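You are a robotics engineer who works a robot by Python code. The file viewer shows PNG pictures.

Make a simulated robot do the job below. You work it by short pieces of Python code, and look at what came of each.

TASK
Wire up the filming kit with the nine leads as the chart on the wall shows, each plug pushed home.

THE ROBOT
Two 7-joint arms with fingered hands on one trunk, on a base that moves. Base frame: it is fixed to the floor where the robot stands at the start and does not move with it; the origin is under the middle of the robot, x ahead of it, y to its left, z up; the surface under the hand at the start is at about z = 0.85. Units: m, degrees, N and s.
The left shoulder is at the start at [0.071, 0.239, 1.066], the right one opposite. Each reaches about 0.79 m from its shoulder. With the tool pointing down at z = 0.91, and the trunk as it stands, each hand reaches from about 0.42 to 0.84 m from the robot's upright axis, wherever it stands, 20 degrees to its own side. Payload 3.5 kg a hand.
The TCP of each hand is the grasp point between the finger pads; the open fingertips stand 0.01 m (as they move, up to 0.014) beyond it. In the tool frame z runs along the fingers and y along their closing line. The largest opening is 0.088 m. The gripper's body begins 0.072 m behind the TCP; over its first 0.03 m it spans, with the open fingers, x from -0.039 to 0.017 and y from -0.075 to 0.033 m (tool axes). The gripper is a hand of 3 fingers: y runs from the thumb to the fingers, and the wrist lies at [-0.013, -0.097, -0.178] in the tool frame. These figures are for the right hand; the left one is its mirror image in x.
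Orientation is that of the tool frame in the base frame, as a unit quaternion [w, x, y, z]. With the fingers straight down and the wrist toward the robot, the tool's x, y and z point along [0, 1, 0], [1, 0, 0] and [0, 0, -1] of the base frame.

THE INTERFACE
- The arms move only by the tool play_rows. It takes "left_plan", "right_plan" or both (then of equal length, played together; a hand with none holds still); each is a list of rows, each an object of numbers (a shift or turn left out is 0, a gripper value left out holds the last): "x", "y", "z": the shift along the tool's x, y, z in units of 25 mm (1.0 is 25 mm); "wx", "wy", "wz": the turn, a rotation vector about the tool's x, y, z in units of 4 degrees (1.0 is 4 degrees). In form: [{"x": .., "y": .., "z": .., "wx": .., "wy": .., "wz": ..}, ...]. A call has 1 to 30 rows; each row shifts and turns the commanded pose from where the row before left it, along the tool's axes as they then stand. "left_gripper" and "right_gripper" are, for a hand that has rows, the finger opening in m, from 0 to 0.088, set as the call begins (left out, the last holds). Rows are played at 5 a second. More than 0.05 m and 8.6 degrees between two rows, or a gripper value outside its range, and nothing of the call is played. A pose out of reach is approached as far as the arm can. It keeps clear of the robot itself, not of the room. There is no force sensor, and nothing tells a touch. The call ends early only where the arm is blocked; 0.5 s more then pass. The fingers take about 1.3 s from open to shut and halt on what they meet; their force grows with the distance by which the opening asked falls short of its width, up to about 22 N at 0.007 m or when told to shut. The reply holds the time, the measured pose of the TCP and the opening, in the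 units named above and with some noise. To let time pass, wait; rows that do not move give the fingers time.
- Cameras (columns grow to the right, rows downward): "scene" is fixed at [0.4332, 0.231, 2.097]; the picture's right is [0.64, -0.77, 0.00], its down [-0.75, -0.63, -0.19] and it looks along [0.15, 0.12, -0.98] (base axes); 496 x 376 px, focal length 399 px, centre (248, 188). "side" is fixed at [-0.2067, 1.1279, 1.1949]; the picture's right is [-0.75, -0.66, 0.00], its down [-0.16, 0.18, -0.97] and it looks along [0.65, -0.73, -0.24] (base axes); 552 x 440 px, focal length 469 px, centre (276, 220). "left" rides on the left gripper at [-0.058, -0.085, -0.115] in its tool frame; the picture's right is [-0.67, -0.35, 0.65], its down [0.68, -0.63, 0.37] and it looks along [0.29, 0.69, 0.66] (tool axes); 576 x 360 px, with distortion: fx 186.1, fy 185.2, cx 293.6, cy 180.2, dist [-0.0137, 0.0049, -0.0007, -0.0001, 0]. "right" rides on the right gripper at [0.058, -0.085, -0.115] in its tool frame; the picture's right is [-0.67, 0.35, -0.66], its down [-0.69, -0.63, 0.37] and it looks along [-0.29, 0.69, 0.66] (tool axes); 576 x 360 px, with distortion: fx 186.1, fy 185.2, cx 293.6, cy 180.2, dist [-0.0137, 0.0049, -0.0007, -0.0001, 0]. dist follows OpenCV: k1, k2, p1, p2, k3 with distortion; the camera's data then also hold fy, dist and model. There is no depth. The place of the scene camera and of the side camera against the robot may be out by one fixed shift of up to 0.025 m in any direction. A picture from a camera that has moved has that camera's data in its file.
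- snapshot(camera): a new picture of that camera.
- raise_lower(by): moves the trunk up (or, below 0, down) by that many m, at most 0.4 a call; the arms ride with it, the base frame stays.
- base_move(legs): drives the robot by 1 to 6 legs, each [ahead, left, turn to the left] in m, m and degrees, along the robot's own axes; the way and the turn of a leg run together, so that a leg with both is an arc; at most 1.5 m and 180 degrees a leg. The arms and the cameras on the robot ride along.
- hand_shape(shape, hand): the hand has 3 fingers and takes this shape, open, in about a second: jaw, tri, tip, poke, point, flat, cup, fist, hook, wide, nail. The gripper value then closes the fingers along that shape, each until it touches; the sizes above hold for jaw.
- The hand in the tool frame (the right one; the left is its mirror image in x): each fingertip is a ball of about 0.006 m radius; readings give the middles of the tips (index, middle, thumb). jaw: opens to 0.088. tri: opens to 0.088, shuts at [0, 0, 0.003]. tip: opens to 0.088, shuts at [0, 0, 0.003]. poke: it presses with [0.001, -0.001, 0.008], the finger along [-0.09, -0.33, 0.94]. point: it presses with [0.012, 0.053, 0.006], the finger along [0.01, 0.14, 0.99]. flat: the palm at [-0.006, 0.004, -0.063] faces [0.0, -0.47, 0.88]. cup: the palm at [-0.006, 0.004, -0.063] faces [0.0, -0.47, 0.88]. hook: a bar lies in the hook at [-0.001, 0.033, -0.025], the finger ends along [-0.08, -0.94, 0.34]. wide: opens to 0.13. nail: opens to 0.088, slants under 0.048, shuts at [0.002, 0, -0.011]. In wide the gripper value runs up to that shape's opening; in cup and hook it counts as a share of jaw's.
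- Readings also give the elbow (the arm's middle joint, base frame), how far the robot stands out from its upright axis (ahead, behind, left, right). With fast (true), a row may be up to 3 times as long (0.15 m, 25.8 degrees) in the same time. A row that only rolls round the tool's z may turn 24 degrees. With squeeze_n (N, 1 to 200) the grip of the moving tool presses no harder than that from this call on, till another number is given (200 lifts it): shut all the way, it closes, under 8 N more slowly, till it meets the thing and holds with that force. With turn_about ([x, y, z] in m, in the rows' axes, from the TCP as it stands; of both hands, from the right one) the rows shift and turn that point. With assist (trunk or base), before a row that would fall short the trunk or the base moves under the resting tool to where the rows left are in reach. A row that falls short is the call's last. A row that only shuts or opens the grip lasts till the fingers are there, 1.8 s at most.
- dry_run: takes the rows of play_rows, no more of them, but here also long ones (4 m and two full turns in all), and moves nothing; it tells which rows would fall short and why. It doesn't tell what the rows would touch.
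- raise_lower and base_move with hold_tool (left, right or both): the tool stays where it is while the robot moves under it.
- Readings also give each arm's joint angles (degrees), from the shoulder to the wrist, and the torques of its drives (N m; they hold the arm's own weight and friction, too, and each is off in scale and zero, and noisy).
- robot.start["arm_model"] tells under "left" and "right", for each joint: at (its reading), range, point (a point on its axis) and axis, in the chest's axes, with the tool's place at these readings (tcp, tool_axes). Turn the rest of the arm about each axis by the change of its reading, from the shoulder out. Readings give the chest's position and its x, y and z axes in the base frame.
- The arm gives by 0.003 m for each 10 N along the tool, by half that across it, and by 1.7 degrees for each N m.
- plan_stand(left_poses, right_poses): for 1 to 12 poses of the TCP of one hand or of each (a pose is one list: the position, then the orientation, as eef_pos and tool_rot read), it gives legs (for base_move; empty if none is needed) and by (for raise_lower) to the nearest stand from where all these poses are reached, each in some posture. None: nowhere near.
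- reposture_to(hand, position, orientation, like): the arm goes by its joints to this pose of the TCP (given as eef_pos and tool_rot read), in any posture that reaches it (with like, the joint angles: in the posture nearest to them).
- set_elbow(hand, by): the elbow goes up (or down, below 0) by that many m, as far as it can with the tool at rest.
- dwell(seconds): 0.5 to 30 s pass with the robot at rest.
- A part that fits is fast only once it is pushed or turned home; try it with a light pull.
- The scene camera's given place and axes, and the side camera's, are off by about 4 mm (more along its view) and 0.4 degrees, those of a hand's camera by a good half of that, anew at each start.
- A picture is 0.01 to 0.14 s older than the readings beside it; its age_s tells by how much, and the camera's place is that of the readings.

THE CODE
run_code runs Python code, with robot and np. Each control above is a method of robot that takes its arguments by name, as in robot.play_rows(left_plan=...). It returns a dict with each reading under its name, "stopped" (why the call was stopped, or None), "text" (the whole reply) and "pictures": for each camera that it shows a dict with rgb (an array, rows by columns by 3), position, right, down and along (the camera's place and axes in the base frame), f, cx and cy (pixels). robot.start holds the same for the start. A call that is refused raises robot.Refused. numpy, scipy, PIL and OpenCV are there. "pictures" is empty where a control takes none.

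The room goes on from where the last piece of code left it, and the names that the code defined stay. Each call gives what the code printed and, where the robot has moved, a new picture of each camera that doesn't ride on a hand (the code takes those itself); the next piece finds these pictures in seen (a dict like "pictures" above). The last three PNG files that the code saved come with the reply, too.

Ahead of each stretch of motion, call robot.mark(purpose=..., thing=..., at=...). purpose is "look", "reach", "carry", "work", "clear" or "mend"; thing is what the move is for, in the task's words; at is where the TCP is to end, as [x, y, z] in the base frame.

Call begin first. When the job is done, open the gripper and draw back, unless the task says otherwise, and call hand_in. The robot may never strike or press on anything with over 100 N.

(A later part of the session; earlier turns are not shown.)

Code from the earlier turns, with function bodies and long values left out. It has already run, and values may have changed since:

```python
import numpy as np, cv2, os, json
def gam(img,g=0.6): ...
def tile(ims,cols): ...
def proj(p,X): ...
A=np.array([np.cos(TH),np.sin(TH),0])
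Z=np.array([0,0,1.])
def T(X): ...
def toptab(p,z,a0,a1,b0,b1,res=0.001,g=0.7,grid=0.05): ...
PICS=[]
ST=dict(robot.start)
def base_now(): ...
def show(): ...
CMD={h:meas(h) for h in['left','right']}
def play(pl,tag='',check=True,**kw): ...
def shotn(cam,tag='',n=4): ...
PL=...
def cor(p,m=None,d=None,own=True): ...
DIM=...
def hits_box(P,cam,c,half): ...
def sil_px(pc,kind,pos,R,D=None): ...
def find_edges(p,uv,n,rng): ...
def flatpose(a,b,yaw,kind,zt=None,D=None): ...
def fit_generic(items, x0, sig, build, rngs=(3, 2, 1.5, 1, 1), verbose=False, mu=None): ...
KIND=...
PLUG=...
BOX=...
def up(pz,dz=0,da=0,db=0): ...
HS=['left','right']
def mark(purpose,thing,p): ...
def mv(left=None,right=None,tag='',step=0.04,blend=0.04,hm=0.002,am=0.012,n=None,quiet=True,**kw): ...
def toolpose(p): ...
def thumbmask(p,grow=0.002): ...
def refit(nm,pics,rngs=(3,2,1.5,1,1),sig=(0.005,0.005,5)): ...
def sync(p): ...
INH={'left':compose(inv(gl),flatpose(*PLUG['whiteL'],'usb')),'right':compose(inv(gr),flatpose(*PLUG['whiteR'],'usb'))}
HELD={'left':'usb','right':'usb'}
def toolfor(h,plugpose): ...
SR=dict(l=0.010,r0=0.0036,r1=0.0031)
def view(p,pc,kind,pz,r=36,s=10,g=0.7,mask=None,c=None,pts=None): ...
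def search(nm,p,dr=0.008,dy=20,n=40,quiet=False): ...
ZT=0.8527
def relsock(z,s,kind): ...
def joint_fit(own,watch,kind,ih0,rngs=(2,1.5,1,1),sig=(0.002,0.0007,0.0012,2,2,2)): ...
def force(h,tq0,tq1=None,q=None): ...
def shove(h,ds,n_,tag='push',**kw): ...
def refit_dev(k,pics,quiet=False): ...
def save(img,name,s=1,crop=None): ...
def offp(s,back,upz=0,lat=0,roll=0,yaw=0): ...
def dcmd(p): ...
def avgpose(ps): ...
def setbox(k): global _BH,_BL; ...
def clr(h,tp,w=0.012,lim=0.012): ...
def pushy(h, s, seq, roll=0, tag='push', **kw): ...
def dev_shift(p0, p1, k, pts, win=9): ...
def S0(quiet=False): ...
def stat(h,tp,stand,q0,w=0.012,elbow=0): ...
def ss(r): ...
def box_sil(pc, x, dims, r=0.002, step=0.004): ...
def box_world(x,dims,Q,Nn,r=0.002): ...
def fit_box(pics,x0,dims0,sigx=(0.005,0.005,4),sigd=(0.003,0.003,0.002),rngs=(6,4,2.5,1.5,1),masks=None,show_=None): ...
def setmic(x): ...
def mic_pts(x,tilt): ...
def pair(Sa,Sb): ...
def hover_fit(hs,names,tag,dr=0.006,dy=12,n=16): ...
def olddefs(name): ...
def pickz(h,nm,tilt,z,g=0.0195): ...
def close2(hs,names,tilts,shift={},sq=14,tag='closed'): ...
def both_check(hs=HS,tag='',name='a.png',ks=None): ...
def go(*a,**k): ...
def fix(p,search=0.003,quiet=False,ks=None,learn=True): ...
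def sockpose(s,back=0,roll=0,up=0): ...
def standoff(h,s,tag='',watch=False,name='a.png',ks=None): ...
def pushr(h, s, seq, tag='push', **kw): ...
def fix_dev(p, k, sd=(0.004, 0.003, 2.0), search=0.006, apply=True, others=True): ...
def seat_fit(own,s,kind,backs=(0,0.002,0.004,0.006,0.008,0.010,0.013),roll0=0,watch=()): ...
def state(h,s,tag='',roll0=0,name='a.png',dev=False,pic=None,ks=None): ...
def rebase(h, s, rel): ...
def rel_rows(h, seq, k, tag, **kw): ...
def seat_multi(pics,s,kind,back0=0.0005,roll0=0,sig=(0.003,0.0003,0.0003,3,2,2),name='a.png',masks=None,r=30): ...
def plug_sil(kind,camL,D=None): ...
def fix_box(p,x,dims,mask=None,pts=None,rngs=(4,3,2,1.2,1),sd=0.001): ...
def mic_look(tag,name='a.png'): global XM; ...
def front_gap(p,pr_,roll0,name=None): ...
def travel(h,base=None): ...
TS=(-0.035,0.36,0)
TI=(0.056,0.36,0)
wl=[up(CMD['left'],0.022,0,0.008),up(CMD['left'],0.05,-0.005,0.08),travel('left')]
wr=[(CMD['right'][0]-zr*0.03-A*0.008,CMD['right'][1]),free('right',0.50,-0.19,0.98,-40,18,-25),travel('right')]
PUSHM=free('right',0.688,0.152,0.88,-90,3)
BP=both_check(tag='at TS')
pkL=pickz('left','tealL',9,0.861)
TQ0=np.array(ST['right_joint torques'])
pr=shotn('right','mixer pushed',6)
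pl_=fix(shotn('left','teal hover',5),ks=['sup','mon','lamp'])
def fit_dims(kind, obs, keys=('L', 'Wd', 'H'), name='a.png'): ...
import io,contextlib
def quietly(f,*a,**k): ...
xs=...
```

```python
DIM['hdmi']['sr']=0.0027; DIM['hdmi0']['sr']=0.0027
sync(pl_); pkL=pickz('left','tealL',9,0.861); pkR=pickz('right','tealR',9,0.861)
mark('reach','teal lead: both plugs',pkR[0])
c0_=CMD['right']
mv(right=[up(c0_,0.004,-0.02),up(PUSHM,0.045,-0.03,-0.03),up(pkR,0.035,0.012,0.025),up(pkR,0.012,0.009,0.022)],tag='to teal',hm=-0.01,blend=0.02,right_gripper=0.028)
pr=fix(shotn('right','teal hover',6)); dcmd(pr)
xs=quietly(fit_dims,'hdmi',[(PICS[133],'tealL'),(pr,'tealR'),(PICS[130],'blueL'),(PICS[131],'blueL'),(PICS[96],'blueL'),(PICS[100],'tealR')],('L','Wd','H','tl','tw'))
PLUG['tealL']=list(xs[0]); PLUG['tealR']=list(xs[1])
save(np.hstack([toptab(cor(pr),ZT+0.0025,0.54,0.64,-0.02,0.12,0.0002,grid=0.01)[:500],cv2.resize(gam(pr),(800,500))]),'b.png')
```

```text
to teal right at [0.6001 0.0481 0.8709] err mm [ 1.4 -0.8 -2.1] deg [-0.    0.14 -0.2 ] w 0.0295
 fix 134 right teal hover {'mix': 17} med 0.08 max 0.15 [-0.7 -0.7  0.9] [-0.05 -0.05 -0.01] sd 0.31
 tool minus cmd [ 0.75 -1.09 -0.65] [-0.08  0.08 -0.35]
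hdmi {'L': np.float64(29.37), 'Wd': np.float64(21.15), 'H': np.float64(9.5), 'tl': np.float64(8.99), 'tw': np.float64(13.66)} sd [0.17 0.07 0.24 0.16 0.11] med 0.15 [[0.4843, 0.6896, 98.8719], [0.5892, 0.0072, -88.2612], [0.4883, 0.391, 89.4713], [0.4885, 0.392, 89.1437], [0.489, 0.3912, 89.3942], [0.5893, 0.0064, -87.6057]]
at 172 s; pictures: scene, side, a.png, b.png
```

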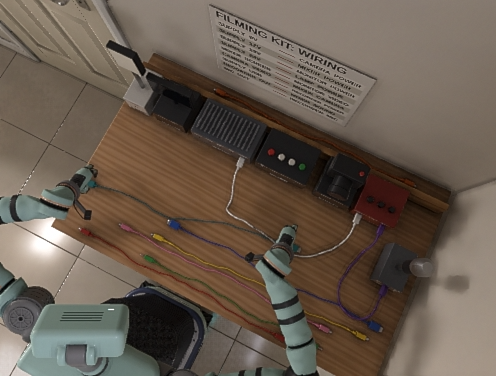

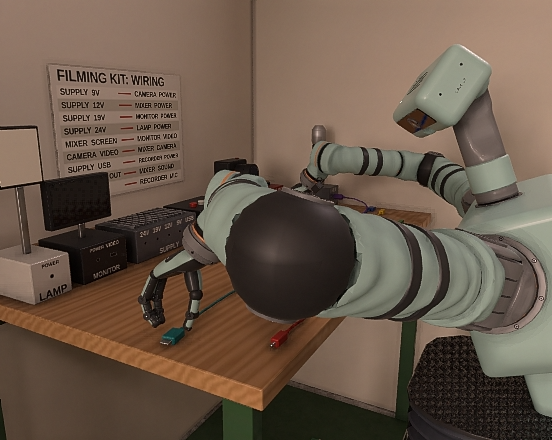

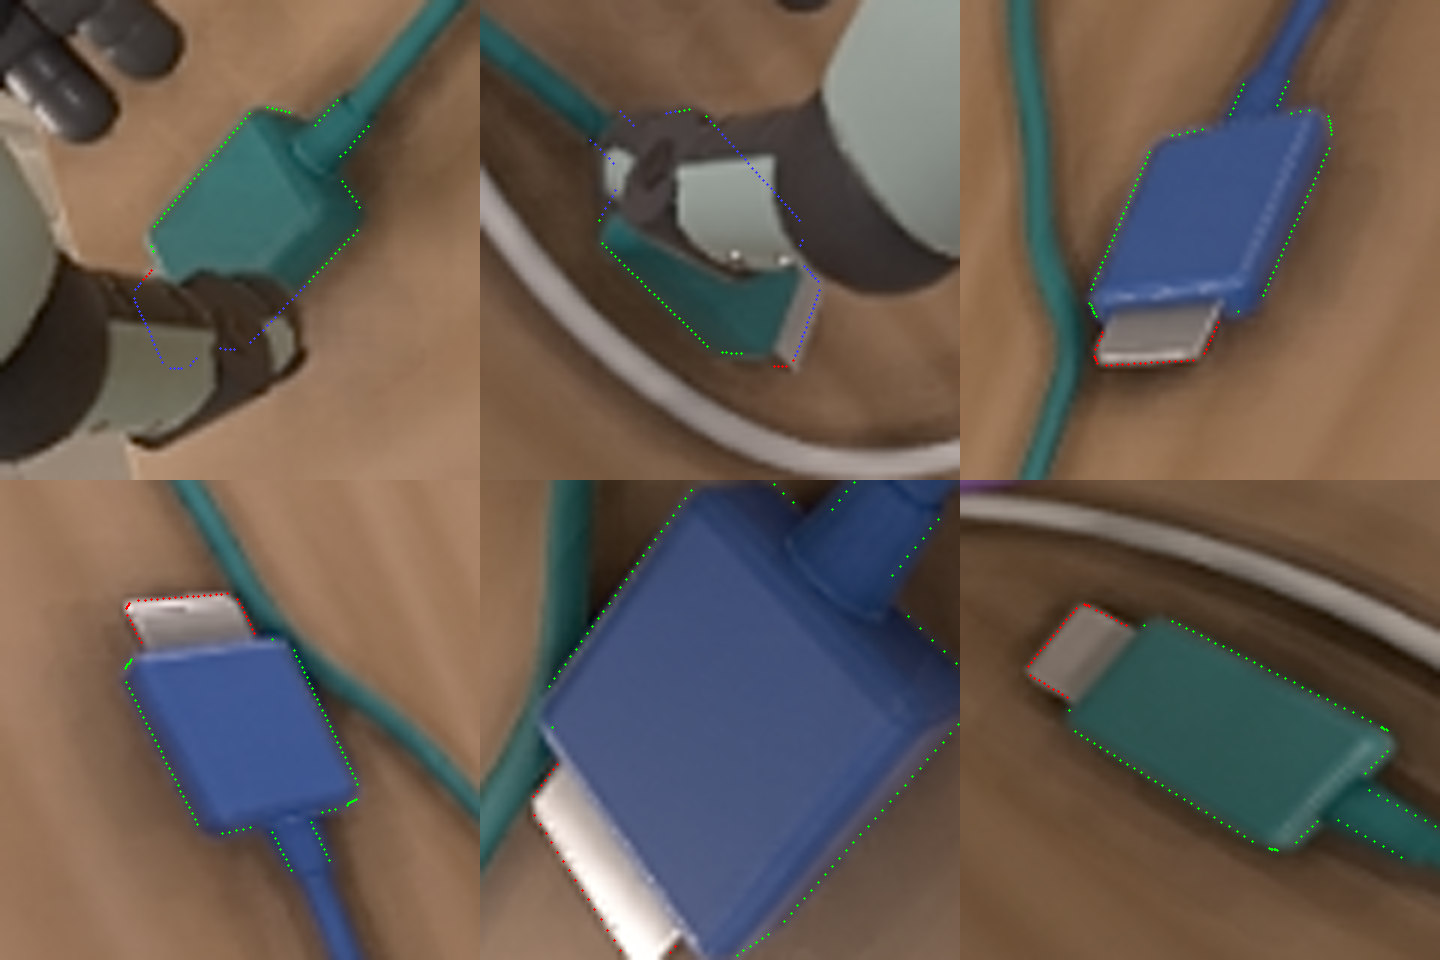

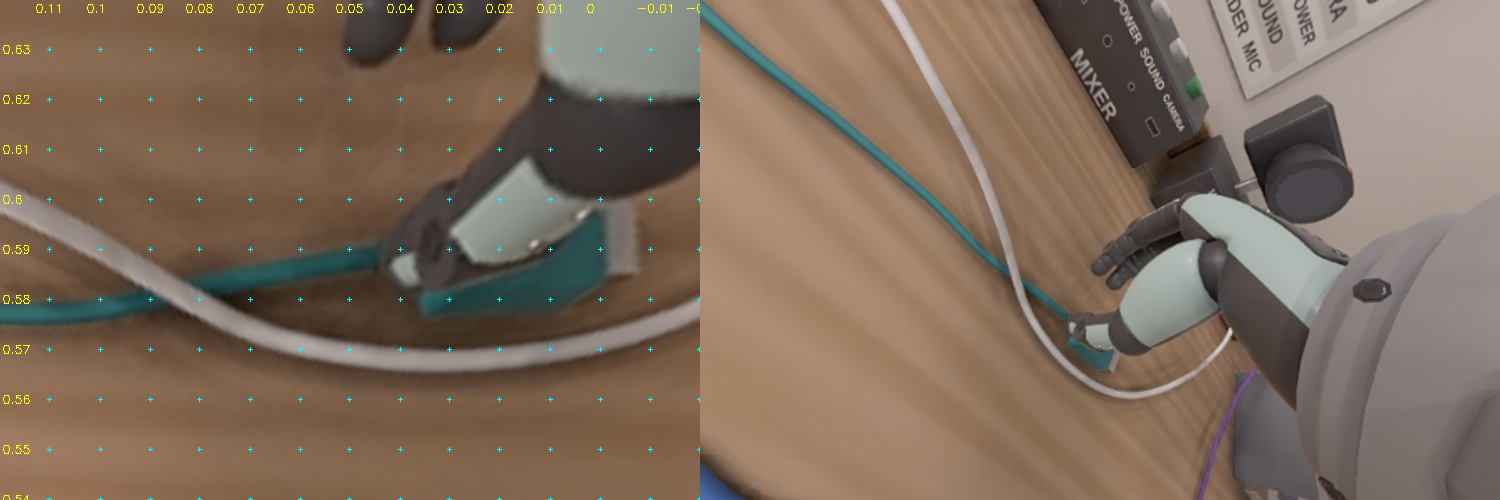

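```python
sync(pr); pkL=pickz('left','tealL',9,0.861); pkR=pickz('right','tealR',9,0.861); print(T(pkR[0]),T(pkL[0]))
tr_=[up(pkR,0.004,0.0085,0.022),up(pkR,0.0,0.0085,0.022),up(pkR,0,0.003,0.021),up(pkR,0,-0.0005,0.016),up(pkR,0,-0.001,0.007),pkR]
tl_=[up(pkL,dz) for dz in(0.011,0.008,0.005,0.002,0.0005,0)]
play({'left':tl_,'right':tr_},'down')
def down_check(hs,names,tag='down',name='a.png'):
    ims=[]; out={}
    for h,nm in zip(hs,names):
        p=fix(shotn(h,tag,5)); dcmd(p); k=KIND[nm[:-1]]; refit(nm,[p]); out[h]=p; tp=toolpose(p); fp=flatpose(*PLUG[nm],k)
        print('  ',h,'tips',np.round([(tp[0]+tp[1]@np.array(t)-fp[0])@fp[1]*1000 for t in ST[h+'_fingertips']],1).tolist(),'tcp z %.4f'%tp[0][2])
        ims.append(view(p,cor(p),k,fp,45,8,mask=thumbmask(p,0.001)))
    save(tile(ims,2),name); return out
HP=down_check(HS,['tealL','tealR'])
```

```text
[0.5901 0.0272 0.861 ] [0.4888 0.6701 0.861 ]
  down left at [0.4895 0.667  0.8611] err mm [ 0.7 -3.   0.1] deg [0.03 0.26 0.04] w 0.0339
  down right at [0.5914 0.0269 0.8611] err mm [ 1.3 -0.3  0.1] deg [-0.23  0.21  0.37] w 0.0293
 fix 135 left down {'mon': 1, 'lamp': 8} med 0.18 max 0.59 [ 0.9 -1.9 -0.4] [-0.    0.01 -0.07] sd 0.61
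 tool minus cmd [ 0.76 -3.19  0.46] [0.1  0.23 0.05]
tealL [ 0.4843  0.6896 98.8719] -> [ 0.484   0.6894 98.3974] med 0.15 51
   left tips [[-27.0, -24.9, 0.1], [-13.6, -24.7, 2.8], [-23.1, 20.5, 2.0]] tcp z 0.8615
 fix 136 right down {'mix': 12, 'cam': 5} med 0.10 max 0.32 [ 0.5 -0.7  1. ] [-0.04 -0.01  0.05] sd 0.30
 tool minus cmd [ 2.63 -0.07  0.47] [-0.15  0.21  0.23]
tealR [  0.5892   0.0072 -88.2612] -> [  0.5917   0.0063 -88.2439] med 0.22 51
   right tips [[-25.7, 21.7, -0.3], [-12.2, 22.1, 2.4], [-20.3, -17.8, 1.7]] tcp z 0.8615
at 174 s; pictures: scene, side, a.png
```

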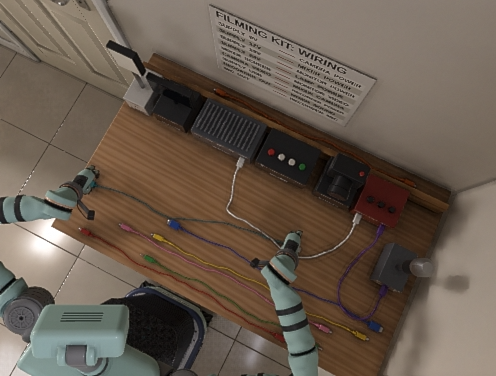

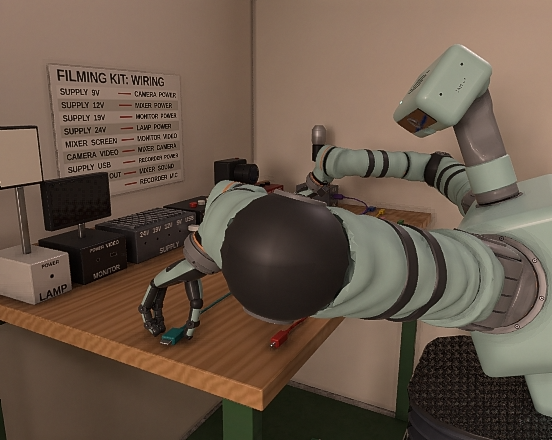

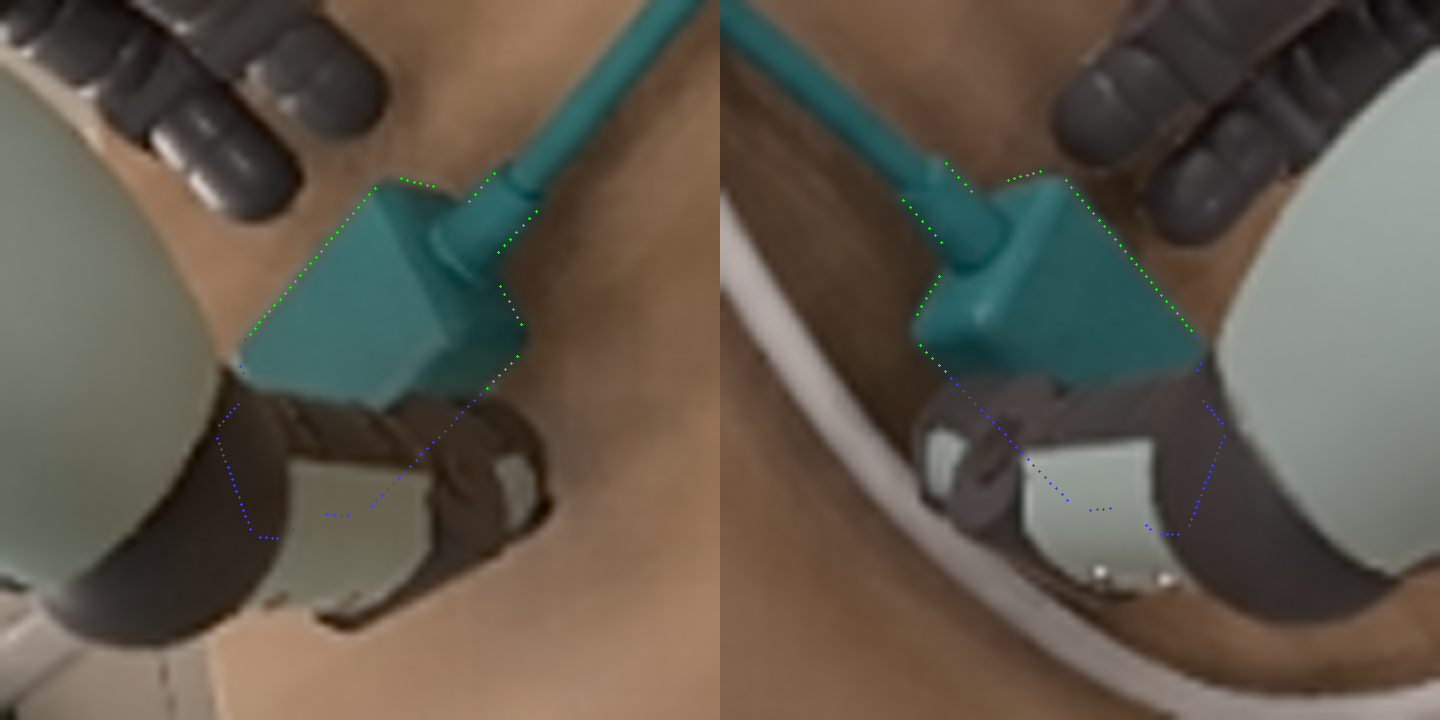

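```python
def shift_for(h,nm,p,g=0.0195,z=0.8605):
    k=KIND[nm[:-1]]; tp=toolpose(p); fp=flatpose(*PLUG[nm],k); rel=(tp[0]+tp[1]@[0,-0.0003,0.003]-fp[0])@fp[1]
    return fp[1]@np.array([-g-rel[0],-rel[1]*0.7,0])+Z*(z-tp[0][2])
sh={h:shift_for(h,nm,HP[h]) for h,nm in zip(HS,['tealL','tealR'])}; print({h:np.round(T(v)*1000,1) for h,v in sh.items()})
play({h:[(CMD[h][0]+sh[h],CMD[h][1])] for h in HS},'trim')
CP=close2(HS,['tealL','tealR'],[9,9])
```

```text
{'left': array([-1.8,  2.9, -1. ]), 'right': array([-0.9, -0.9, -1. ])}
  trim left at [0.4879 0.6711 0.8606] err mm [ 0.9 -1.8  0.6] deg [0.18 0.08 0.18] w 0.0344
  trim right at [0.5892 0.0261 0.8615] err mm [ 0.  -0.3  1.5] deg [-0.08  0.01  0.13] w 0.0296
  close left at [0.4879 0.6713 0.8605] err mm [ 0.9 -1.7  0.5] deg [ 0.18 -0.08  0.17] w 0.0159
  close right at [0.5896 0.0259 0.8615] err mm [ 0.4 -0.5  1.5] deg [-0.08  0.01  0.13] w 0.0159
 joint left in hand [ 0.0181 -0.0021  0.005 ] rot [-1.6  0.6  2.6] cams differ [0. 0. 0.] med 0.25 55 sd [0.37 0.53 0.66] [1.4 1.2 0.9] tips [[-24.0, -11.9, -2.8], [-9.1, -13.6, -0.2], [-17.7, 15.3, 0.5]]
  plug z over table 6.3, tool-cmd [ 0.5 -3.   1. ]
 joint right in hand [-0.0189 -0.0012  0.0053] rot [ 1.9 -0.7 -0.5] cams differ [0. 0. 0.] med 0.17 54 sd [0.35 0.53 0.66] [1.5 1.2 0.9] tips [[-24.3, 13.3, -1.6], [-10.6, 14.1, -0.4], [-18.8, -14.4, 1.6]]
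  plug z over table 6.0, tool-cmd [ 2.6 -0.5  0.9]
at 177 s; pictures: scene, side, b.png
```

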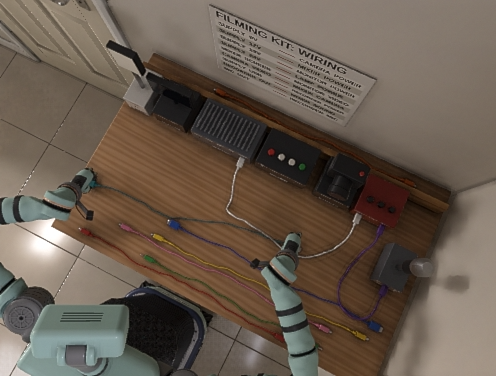

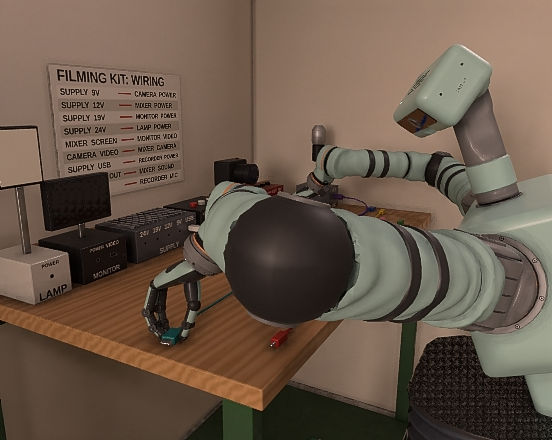

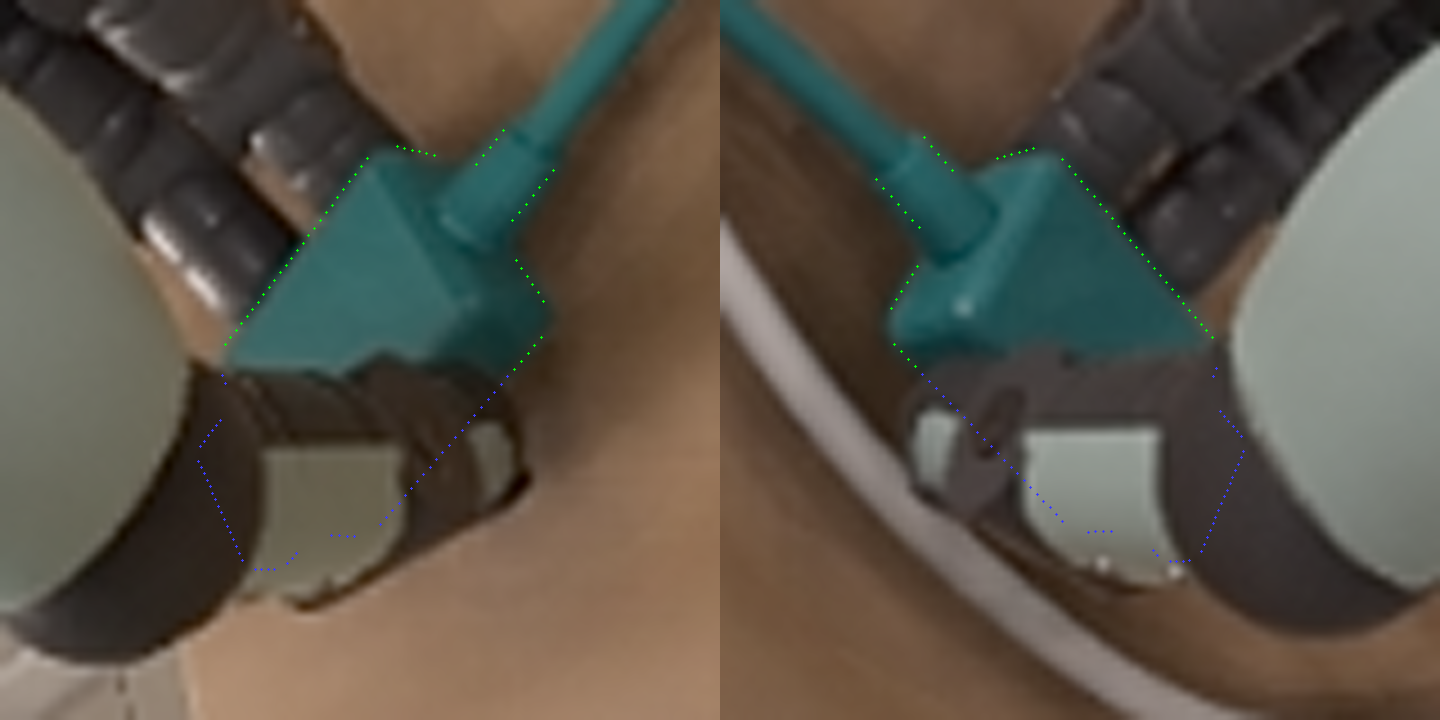

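```python
def plug_sil(kind,camL,D=None):
    D=D or DIM[kind]; cb=np.array([-D['L']/2,0,0]); hb=np.array([D['L'],D['Wd'],D['H']])/2; ex_=np.array([1.,0,0]); body=box_sil(cb,hb,D.get('rr',0.0014),camL,0.001); tip=[]; sr=[]
    if 'tr' in D:
        ht=np.array([D['tl']/2,D['tr'],D['tr']])
        for t in np.arange(0.001,D['tl']-D.get('tround',0.0012),0.0007):
            p=np.array([t,0,0]); nn=np.cross(ex_,camL-p); nn/=np.linalg.norm(nn)
            for s in(-1,1): tip.append((p+s*nn*D['tr'],s*nn,ex_))
    else:
        ht=np.array([D['tl'],D['tw'],D['th']])/2; tip=box_sil(np.array([D['tl']/2,0,0]),ht,0.0003,camL,0.0008,skipx=-1)
    for t in np.arange(0.001,SR['l']-0.0005,0.001):
        p=np.array([-D['L']-t,0,0]); nn=np.cross(ex_,camL-p); nn/=np.linalg.norm(nn)
        for s in(-1,1): sr.append((p+s*nn*(D.get('sr',0.0033)+D.get('srk',0)*(0.005-t)),s*nn,ex_))
    Pb=np.array([b[0] for b in body]); ok=~hits_box(Pb,camL,np.array([-D['L']-0.02,0,0]),np.array([0.02,0.0038,0.0038]))
    if not D.get('notip'): ok&=~hits_box(Pb,camL,np.array([D['tl']/2,0,0]),ht+0.0008)
    oks=~hits_box(np.array([b[0] for b in sr]),camL,cb,hb+0.0006); al=[b for b,o in zip(body,ok) if o]+[b for b,o in zip(sr,oks) if o]; nb=len(al)
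    if not D.get('notip'): al+=[b for b,o in zip(tip,~hits_box(np.array([b[0] for b in tip]),camL,cb,hb+0.0006)) if o]
    return np.array([b[0] for b in al]),np.array([b[1] for b in al]),np.array([b[2] for b in al]),np.arange(len(al))>=nb
def fit_shape(kind,obs,keys,name='a.png',iters=7):
    # obs: (picture, [a,b,yaw]); shape and poses by Gauss-Newton on the edge offsets
    n=len(obs); D0=DIM[kind]; x=np.r_[np.concatenate([o[1] for o in obs]),[D0.get(k,{'rr':0.0014,'srk':0}.get(k)) for k in keys],np.zeros(n)]; mu=x.copy()
    sig=np.r_[[0.004,0.004,4]*n,[0.1 if k=='srk' else 0.0006 if k in('rr','sr') else 0.0015 for k in keys],[0.0004]*n]; ms=[thumbmask(p,0.001) for p,_ in obs]; pcs=[cor(p) for p,_ in obs]
    def pose(x,i): D=dict(D0,**dict(zip(keys,x[3*n:3*n+len(keys)]))); z=flatpose(*x[3*i:3*i+3],kind,D=D); return (z[0]+Z*x[3*n+len(keys)+i],z[1]),D
    for it in range(iters):
        rg=max(1.0,2.5-0.5*it); T_=[]
        for i,(p,_) in enumerate(obs):
            z,D=pose(x,i); P,uv,nn,tp=sil_px(pcs[i],kind,*z,D); off,g=find_edges(p,uv,nn,rg); ui=np.clip(uv.astype(int),0,[575,359]); ok=(uv[:,0]>3)&(uv[:,1]>3)&(uv[:,0]<573)&(uv[:,1]<357)&(g>0.06)&(ms[i][ui[:,1],ui[:,0]]==0)
            T_.append(((uv+nn*off[:,None])[ok],nn[ok],np.minimum(g[ok]/0.3,1),uv[ok]))
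        def f1(x,i):
            z,D=pose(x,i); P,uv,nn,tp=sil_px(pcs[i],kind,*z,D); t,n0,w,u0=T_[i]; j=(np.linalg.norm(uv[None]-u0[:,None],axis=2)+2*(1-nn[None].__matmul__(np.eye(2)).__mul__(n0[:,None]).sum(2))).argmin(1); r=((uv[j]-t)*n0).sum(1)*w/0.5; return r
        r=[f1(x,i) for i in range(n)]; o=np.cumsum([0]+[len(v) for v in r]); J=np.zeros((o[-1],len(x)))
        for a in range(len(x)):
            d=np.zeros(len(x)); d[a]=sig[a]*0.01
            for i in([a//3] if a<3*n else range(n) if a<3*n+len(keys) else [a-3*n-len(keys)]):
                dr=(f1(x+d,i)-r[i]); dr[np.abs(dr)>0.6]=0; J[o[i]:o[i+1],a]=dr/d[a]
        r=np.concatenate(r); w=1/(1+(r/(0.7*rg))**2); Hs=J.T@(J*w[:,None])+np.diag(1/sig**2); x=x-np.linalg.solve(Hs,J.T@(w*r)+(x-mu)/sig**2)
    sd=np.sqrt(np.diag(np.linalg.inv(Hs))); sl=slice(3*n,3*n+len(keys)); print(kind,dict(zip(keys,np.round(x[sl]*1000,2).tolist())),'sd',np.round(sd[sl]*1000,2),'med %.2f'%(np.median(np.abs(r))*0.5),'dz',np.round(x[-n:]*1000,1))
    DIM[kind]=pose(x,0)[1]; DIM[kind+'0']=dict(DIM[kind],notip=1)
    save(tile([view(p,pcs[i],kind,pose(x,i)[0],40,6,mask=ms[i]) for i,(p,_) in enumerate(obs)],4),name); return x[:3*n].reshape(-1,3)
print(SR)
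xs=fit_shape('hdmi',[(PICS[135],[0.484,0.6894,98.4]),(PICS[136],[0.5917,0.0063,-88.2]),(PICS[133],[0.4843,0.6896,98.9]),(PICS[134],[0.5892,0.0072,-88.3]),(PICS[130],[0.4883,0.391,89.5]),(PICS[131],[0.4885,0.392,89.1]),(PICS[96],[0.489,0.3912,89.4]),(PICS[100],[0.5893,0.0064,-87.6])],('L','Wd','H','tl','tw','rr','sr','srk'))
for h in HS: ih,zo,zw,ms=joint_fit(CP[h],[],'hdmi',INH[h],(2,1.5,1,1)); print((zo[0][2]-ZT)*1000); INH[h]=ih
```

```text
{'l': 0.01, 'r0': 0.0036, 'r1': 0.0031}
hdmi {'L': 29.82, 'Wd': 21.18, 'H': 10.98, 'tl': 8.6, 'tw': 13.67, 'rr': 2.52, 'sr': 3.34, 'srk': 124.48} sd [ 0.27  0.1   0.31  0.25  0.11  0.31  0.04 17.57] med 0.12 dz [-0.1  0.1 -0.3  0.1 -0.1  0.2 -0.4  0.3]
 joint left in hand [ 0.0185 -0.0021  0.005 ] rot [-0.5 -0.4  0.3] cams differ [0. 0. 0.] med 0.09 49 sd [0.37 0.53 0.65] [1.6 1.3 0.9] tips [[-24.4, -11.8, -2.8], [-9.5, -13.6, -0.3], [-18.0, 15.4, 0.7]]
6.30766124641613
 joint right in hand [-0.0191 -0.0012  0.0053] rot [ 0.1 -0.3  0. ] cams differ [0. 0. 0.] med 0.08 48 sd [0.36 0.53 0.66] [1.6 1.3 0.9] tips [[-24.5, 13.2, -1.6], [-10.7, 14.1, -0.5], [-19.0, -14.4, 1.7]]
6.054918319350344
at 177 s; pictures: a.png
```

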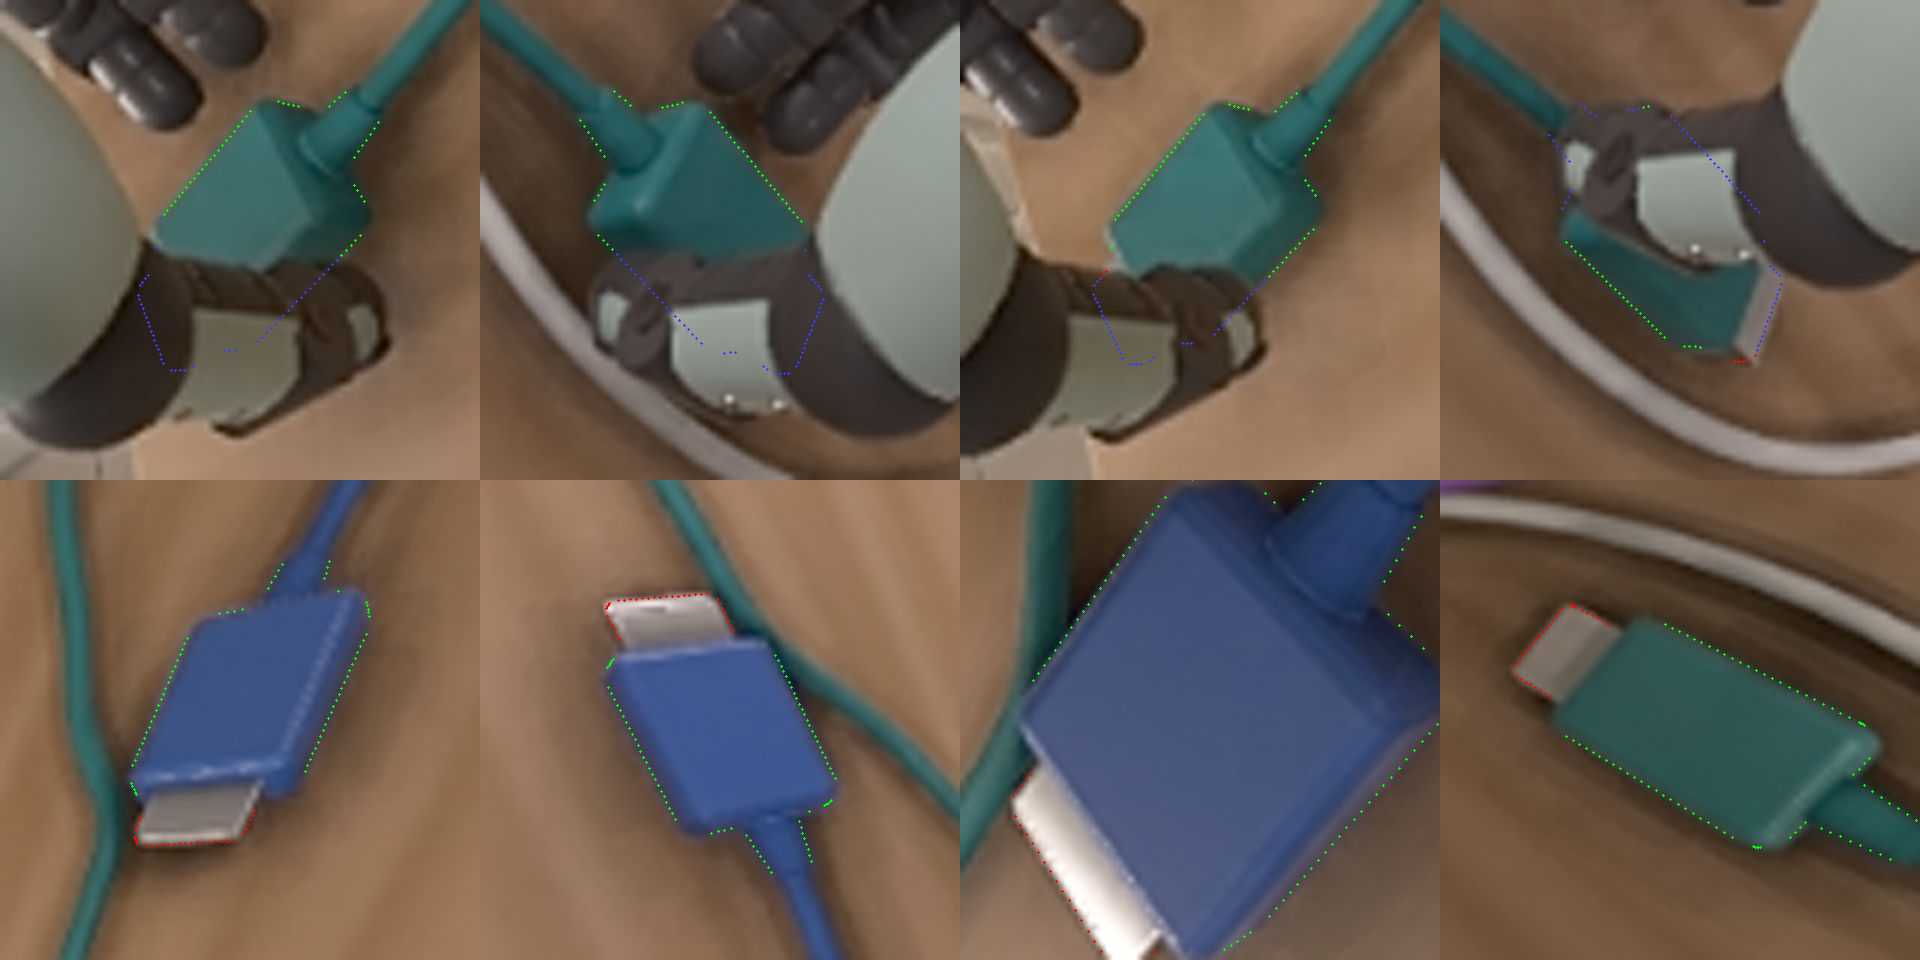

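```python
for k_ in('dc','mini'): DIM[k_].update(rr=0.0022,srk=0.124,sr=0.00334); DIM[k_+'0']=dict(DIM[k_],notip=1)
DIM['dc'].update(H=0.0112,tround=0.003,tl=0.009); DIM['dc0']=dict(DIM['dc'],notip=1)
for h in HS: sync(CP[h])
mark('carry','teal lead: plugs to MONITOR VIDEO and MIXER SCREEN',toolfor('left',sockpose('mon VIDEO',0.014))[0])
b_=base_now(); da=TI[0]-b_[0]
def prepose(h,s,back,upz,da,db=0,yaw=0): return up(toolfor(h,offp(s,back,upz,0,0,yaw)),0,-da,-db)
wl=[up(CMD['left'],0.045,0.005,-0.02),prepose('left','mon VIDEO',0.075,0.025,da,yaw=12)]; wr=[up(CMD['right'],0.04,0.015,0.02),prepose('right','mix SCREEN',0.055,0.025,da,yaw=-12)]
mv(left=wl,right=wr,tag='lift',quiet=False)
go(*TI); show()
BP=both_check(tag='at TI')
```

```text
check | arms apart 208
   l lim 12(j4) q4 91 sv 0.093 hand 40 idx3/table arm 109 flange/table q [115  72 -74  91 141 -76 -20] el [0.33 0.79 1.06]
   r lim 34(j5) q4 84 sv 0.096 hand 36 idx3/table arm 70 elbow/table q [ 99  60 -46  84 130 -95  -5] el [ 0.37 -0.04  0.99]
  lift left at [0.5829 0.5161 0.9186] err mm [-0.   1.9 -0. ] deg [-0.17  0.12  0.17] w 0.0153
  lift right at [0.5999 0.2164 0.9196] err mm [-1.9  1.   0.3] deg [ 0.3   0.18 -0.13] w 0.0153
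legs [[0.087, 0.004, -0.2]]
t 182.3 base [ 0.053  0.36  -0.6  ] trunk [-0.072, 0.383] chest [0.1433 0.3595 0.975 ] bow 22.2 out [0.655, 0.256, 0.499, 0.476]
left [0.6725 0.5161 0.9191] w 0.0153 elbow [0.4182 0.7864 1.0633] q [116.9, 73.3, -77.1, 91.6, 141.4, -74.7, -20.6]
right [0.687  0.2179 0.9204] w 0.0153 elbow [ 0.4508 -0.0432  0.9909] q [99.4, 60.9, -46.5, 85.9, 130.3, -94.3, -4.5]
 fix 139 left at TI {'sup': 3, 'mon': 10} med 0.06 max 0.34 [-0.5  1.5  0. ] [0.02 0.   0.01] sd 0.33
 tool minus cmd [-1.49  2.56 -0.16] [ 0.16 -0.08 -0.02]
 joint left in hand [ 0.0191 -0.0023  0.006 ] rot [1.2 0.6 0.5] cams differ [0. 0. 0.] med 0.26 49 sd [0.38 0.54 0.67] [1.6 1.3 0.9] tips [[-23.9, -12.6, -0.5], [-10.5, -13.6, 0.7], [-18.6, 15.5, 1.0]]
 fix 140 right at TI {'mix': 13, 'sup': 5} med 0.15 max 0.37 [-1.6 -1.4  0.5] [ 0.13 -0.05 -0.03] sd 0.26
 tool minus cmd [-0.22 -1.78  0.19] [ 0.19 -0.15 -0.02]
 joint right in hand [-0.0198 -0.0012  0.0057] rot [-0.8  0.6 -0.4] cams differ [0. 0. 0.] med 0.15 48 sd [0.4  0.54 0.66] [1.6 1.4 1. ] tips [[-25.4, 13.1, -1.4], [-11.6, 14.0, -0.1], [-19.3, -15.6, -0.1]]
at 182 s; pictures: scene, side, a.png
```

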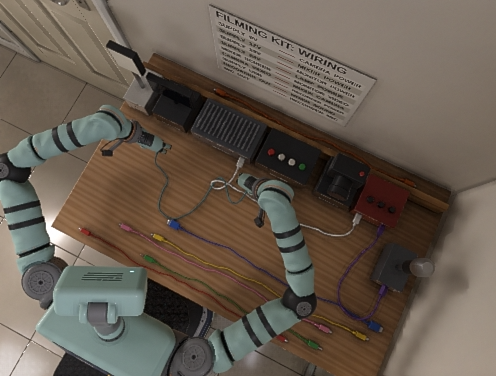

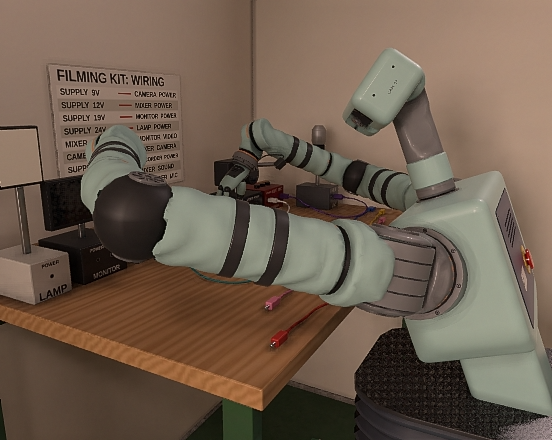

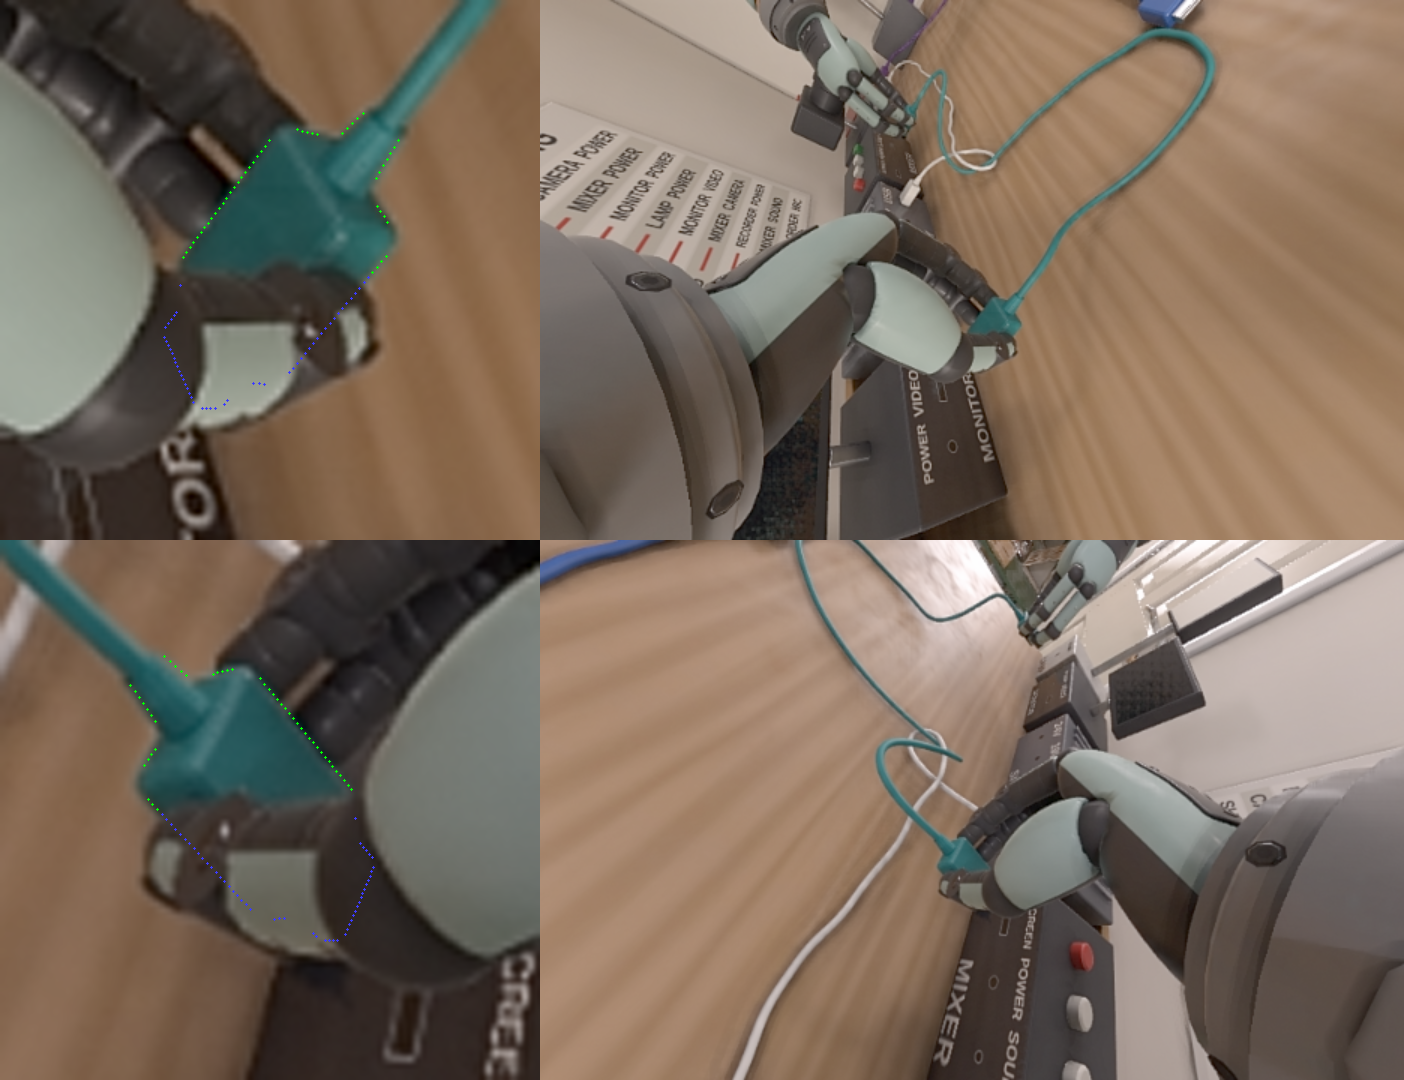

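```python
for h in HS: sync(BP[h])
refit_dev('mix',[PICS[i] for i in(132,134,136,140)])
def appr(h,s,backs=(0.04,0.026,0.019,0.0145),ups=(0.008,0.001,0,0),roll=0): return [toolfor(h,offp(s,b,u,0,roll)) for b,u in zip(backs,ups)]
wl=appr('left','mon VIDEO'); wr=appr('right','mix SCREEN')
mv(left=wl,right=wr,tag='approach',blend=0.01,step=0.02,quiet=False)
TQ={h:np.array(ST[h+'_joint torques']) for h in HS}
def standoff2(hs,ss,tag='standoff',name='a.png'):
    ims=[]; out={}
    for h,s in zip(hs,ss):
        own=fix(shotn(h,tag,8)); dcmd(own); kind=HELD[h]
        ih,zo,zw,ms=joint_fit(own,[],kind,INH[h],(3,2,1.5,1,1),sig=(0.002,0.0008,0.001,2,2,2)); rel=relsock(zo,s,kind); out[h]=(own,ih,zo,rel)
        ims.append(view(own,cor(own),kind,zo,45,8,mask=ms[0],pts=[sockpose(s)[0]],c=proj(cor(own),zo[0]-zo[1][:,0]*0.005)[0]))
    save(tile(ims,2),name); return out
SO=standoff2(HS,['mon VIDEO','mix SCREEN'])
```

```text
device mix shift a,b mm [-0.01  0.19] yaw -0.2 sd [0.11 0.07] 0.12 med 0.106 n [9, 17, 12, 13]
check | arms apart 214
   l lim 13(j5) q4 69 sv 0.076 hand 19 mid2/mon arm 41 wrist/lampp q [112  62 -74  69 151 -86 -41] el [0.46 0.74 1.04]
   r lim 27(j5) q4 67 sv 0.081 hand 19 mid2/mix arm 55 elbow/table q [  99   52  -45   67  136 -102  -25] el [ 0.47 -0.01  0.98]
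  approach left at [0.7302 0.5164 0.8937] err mm [ 1.3 -1.9 -0.6] deg [-0.02 -0.04  0.29] w 0.0153
  approach right at [0.7283 0.2123 0.8948] err mm [0.4 0.6 0.5] deg [-0.32  0.15  0.01] w 0.0148
 fix 141 left standoff {'mon': 6} med 0.07 max 0.49 [-0.   2.3  0.5] [ 0.03 -0.01  0.01] sd 0.35
 tool minus cmd [ 0.77  0.21 -1.07] [ 0.06 -0.    0.24]
 joint left in hand [ 0.0191 -0.002   0.0059] rot [ 0.2 -0.7 -0.4] cams differ [0. 0. 0.] med 0.18 49 sd [0.36 0.54 0.65] [1.5 1.2 0.9] tips [[-23.8, -12.5, -0.2], [-10.3, -13.4, 0.8], [-18.7, 15.6, 1.1]]
 in socket frame: face [-13.8   0.   -1. ] tip [-5.2  0.  -0.9] mm, turn(roll,pitch,yaw) [ 0.3 -0.7 -0.1]
 fix 142 right standoff {'mix': 9} med 0.06 max 0.12 [-0.4 -0.8 -0.4] [-0.07 -0.09  0.03] sd 0.23
 tool minus cmd [ 0.91 -0.08 -0.58] [-0.22  0.19  0.1 ]
 joint right in hand [-0.0199 -0.001   0.0055] rot [ 0.1 -0.8  0.5] cams differ [0. 0. 0.] med 0.08 47 sd [0.4  0.55 0.66] [1.6 1.4 1. ] tips [[-24.2, 12.6, -1.4], [-11.5, 13.9, -0.2], [-19.4, -15.6, 0.0]]
 in socket frame: face [-13.6   0.1  -0.5] tip [-5.   0.2 -0.4] mm, turn(roll,pitch,yaw) [-0.1 -0.6  0.6]
at 184 s; pictures: scene, side, a.png
```

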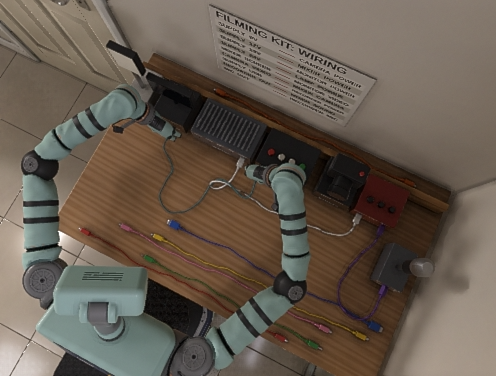

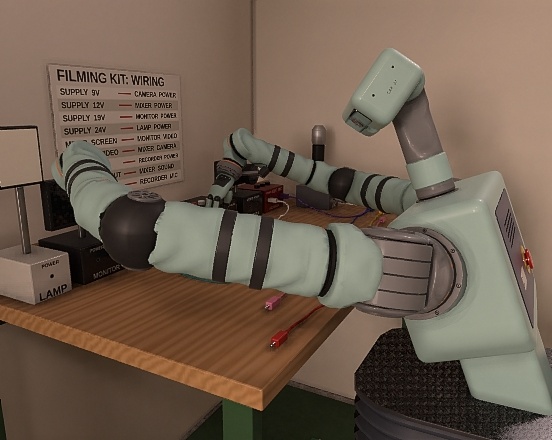

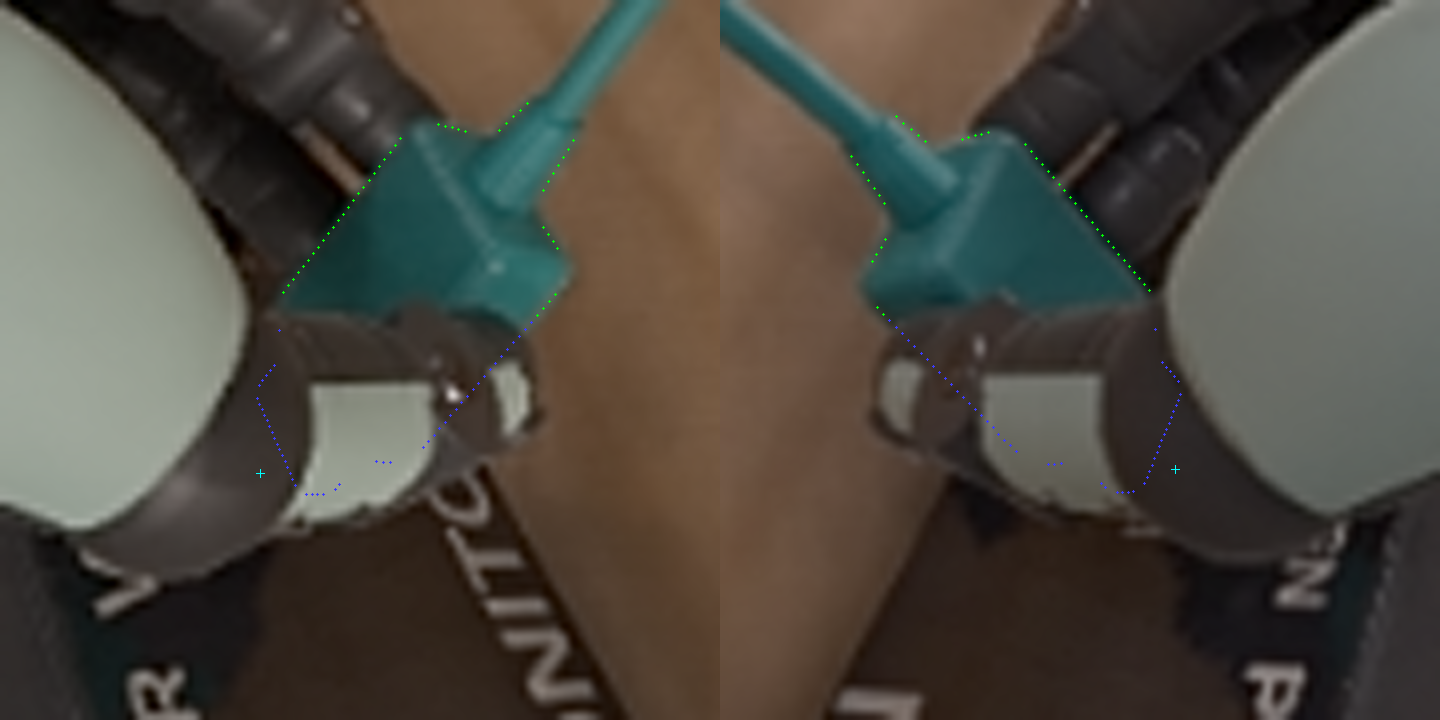

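```python
SS={'left':'mon VIDEO','right':'mix SCREEN'}
def adopt(h,so):
    own,ih,zo,rel=so; INH[h]=avgpose([INH[h],ih,ih]); sync(own)
for h in HS: adopt(h,SO[h])
mark('work','teal lead: push plugs home in MONITOR VIDEO and MIXER SCREEN',toolfor('left',sockpose('mon VIDEO',0))[0])
play({h:[toolfor(h,offp(SS[h],b)) for b in(0.0115,0.009,0.007,0.0045)] for h in HS},'feed')
for h in HS: print(h,force(h,TQ[h]))
SO=standoff2(HS,['mon VIDEO','mix SCREEN'],'fed','b.png')
```

```text
feed left at [0.738  0.5157 0.8948] err mm [-0.9 -2.6  0.4] deg [-0.04 -0.04  0.03] w 0.0153
  feed right at [0.736  0.213  0.8945] err mm [-2.   1.3  0.1] deg [ 0.16 -0.1   0.  ] w 0.0149
left [ 3.8 -0.8 -1.5]
right [ 3.2  0.4 -0.2]
 fix 143 left fed {'mon': 5} med 0.06 max 0.58 [-1.2  2.7 -0.5] [0.03 0.04 0.  ] sd 0.38
 tool minus cmd [-1.61  0.02  1.  ] [ 0.    0.02 -0.03]
 joint left in hand [ 0.0187 -0.002   0.006 ] rot [-0.1 -0.5  0.4] cams differ [0. 0. 0.] med 0.12 49 sd [0.35 0.53 0.65] [1.5 1.2 0.9] tips [[-25.0, -12.6, -0.9], [-10.1, -13.3, 1.0], [-18.2, 15.8, 1.4]]
 in socket frame: face [-6.5 -0.1  0.8] tip [ 2.1 -0.   0.9] mm, turn(roll,pitch,yaw) [-0.1 -0.5  0.4]
 fix 144 right fed {'mix': 9, 'sup': 2} med 0.12 max 0.31 [ 0.4 -0.1  0.5] [ 0.14 -0.09 -0.1 ] sd 0.18
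 tool minus cmd [-1.64  0.49  0.81] [ 0.26 -0.22 -0.15]
 joint right in hand [-0.0191 -0.0009  0.0054] rot [ 0.5 -1.1 -0.2] cams differ [0. 0. 0.] med 0.1 47 sd [0.37 0.55 0.65] [1.6 1.4 0.9] tips [[-23.9, 12.4, -0.9], [-10.7, 13.3, 0.7], [-19.8, -15.5, 0.5]]
 in socket frame: face [-6.9  0.7  0.9] tip [1.6 0.6 1.1] mm, turn(roll,pitch,yaw) [ 0.8 -1.3 -0.3]
at 186 s; pictures: scene, side, b.png
```

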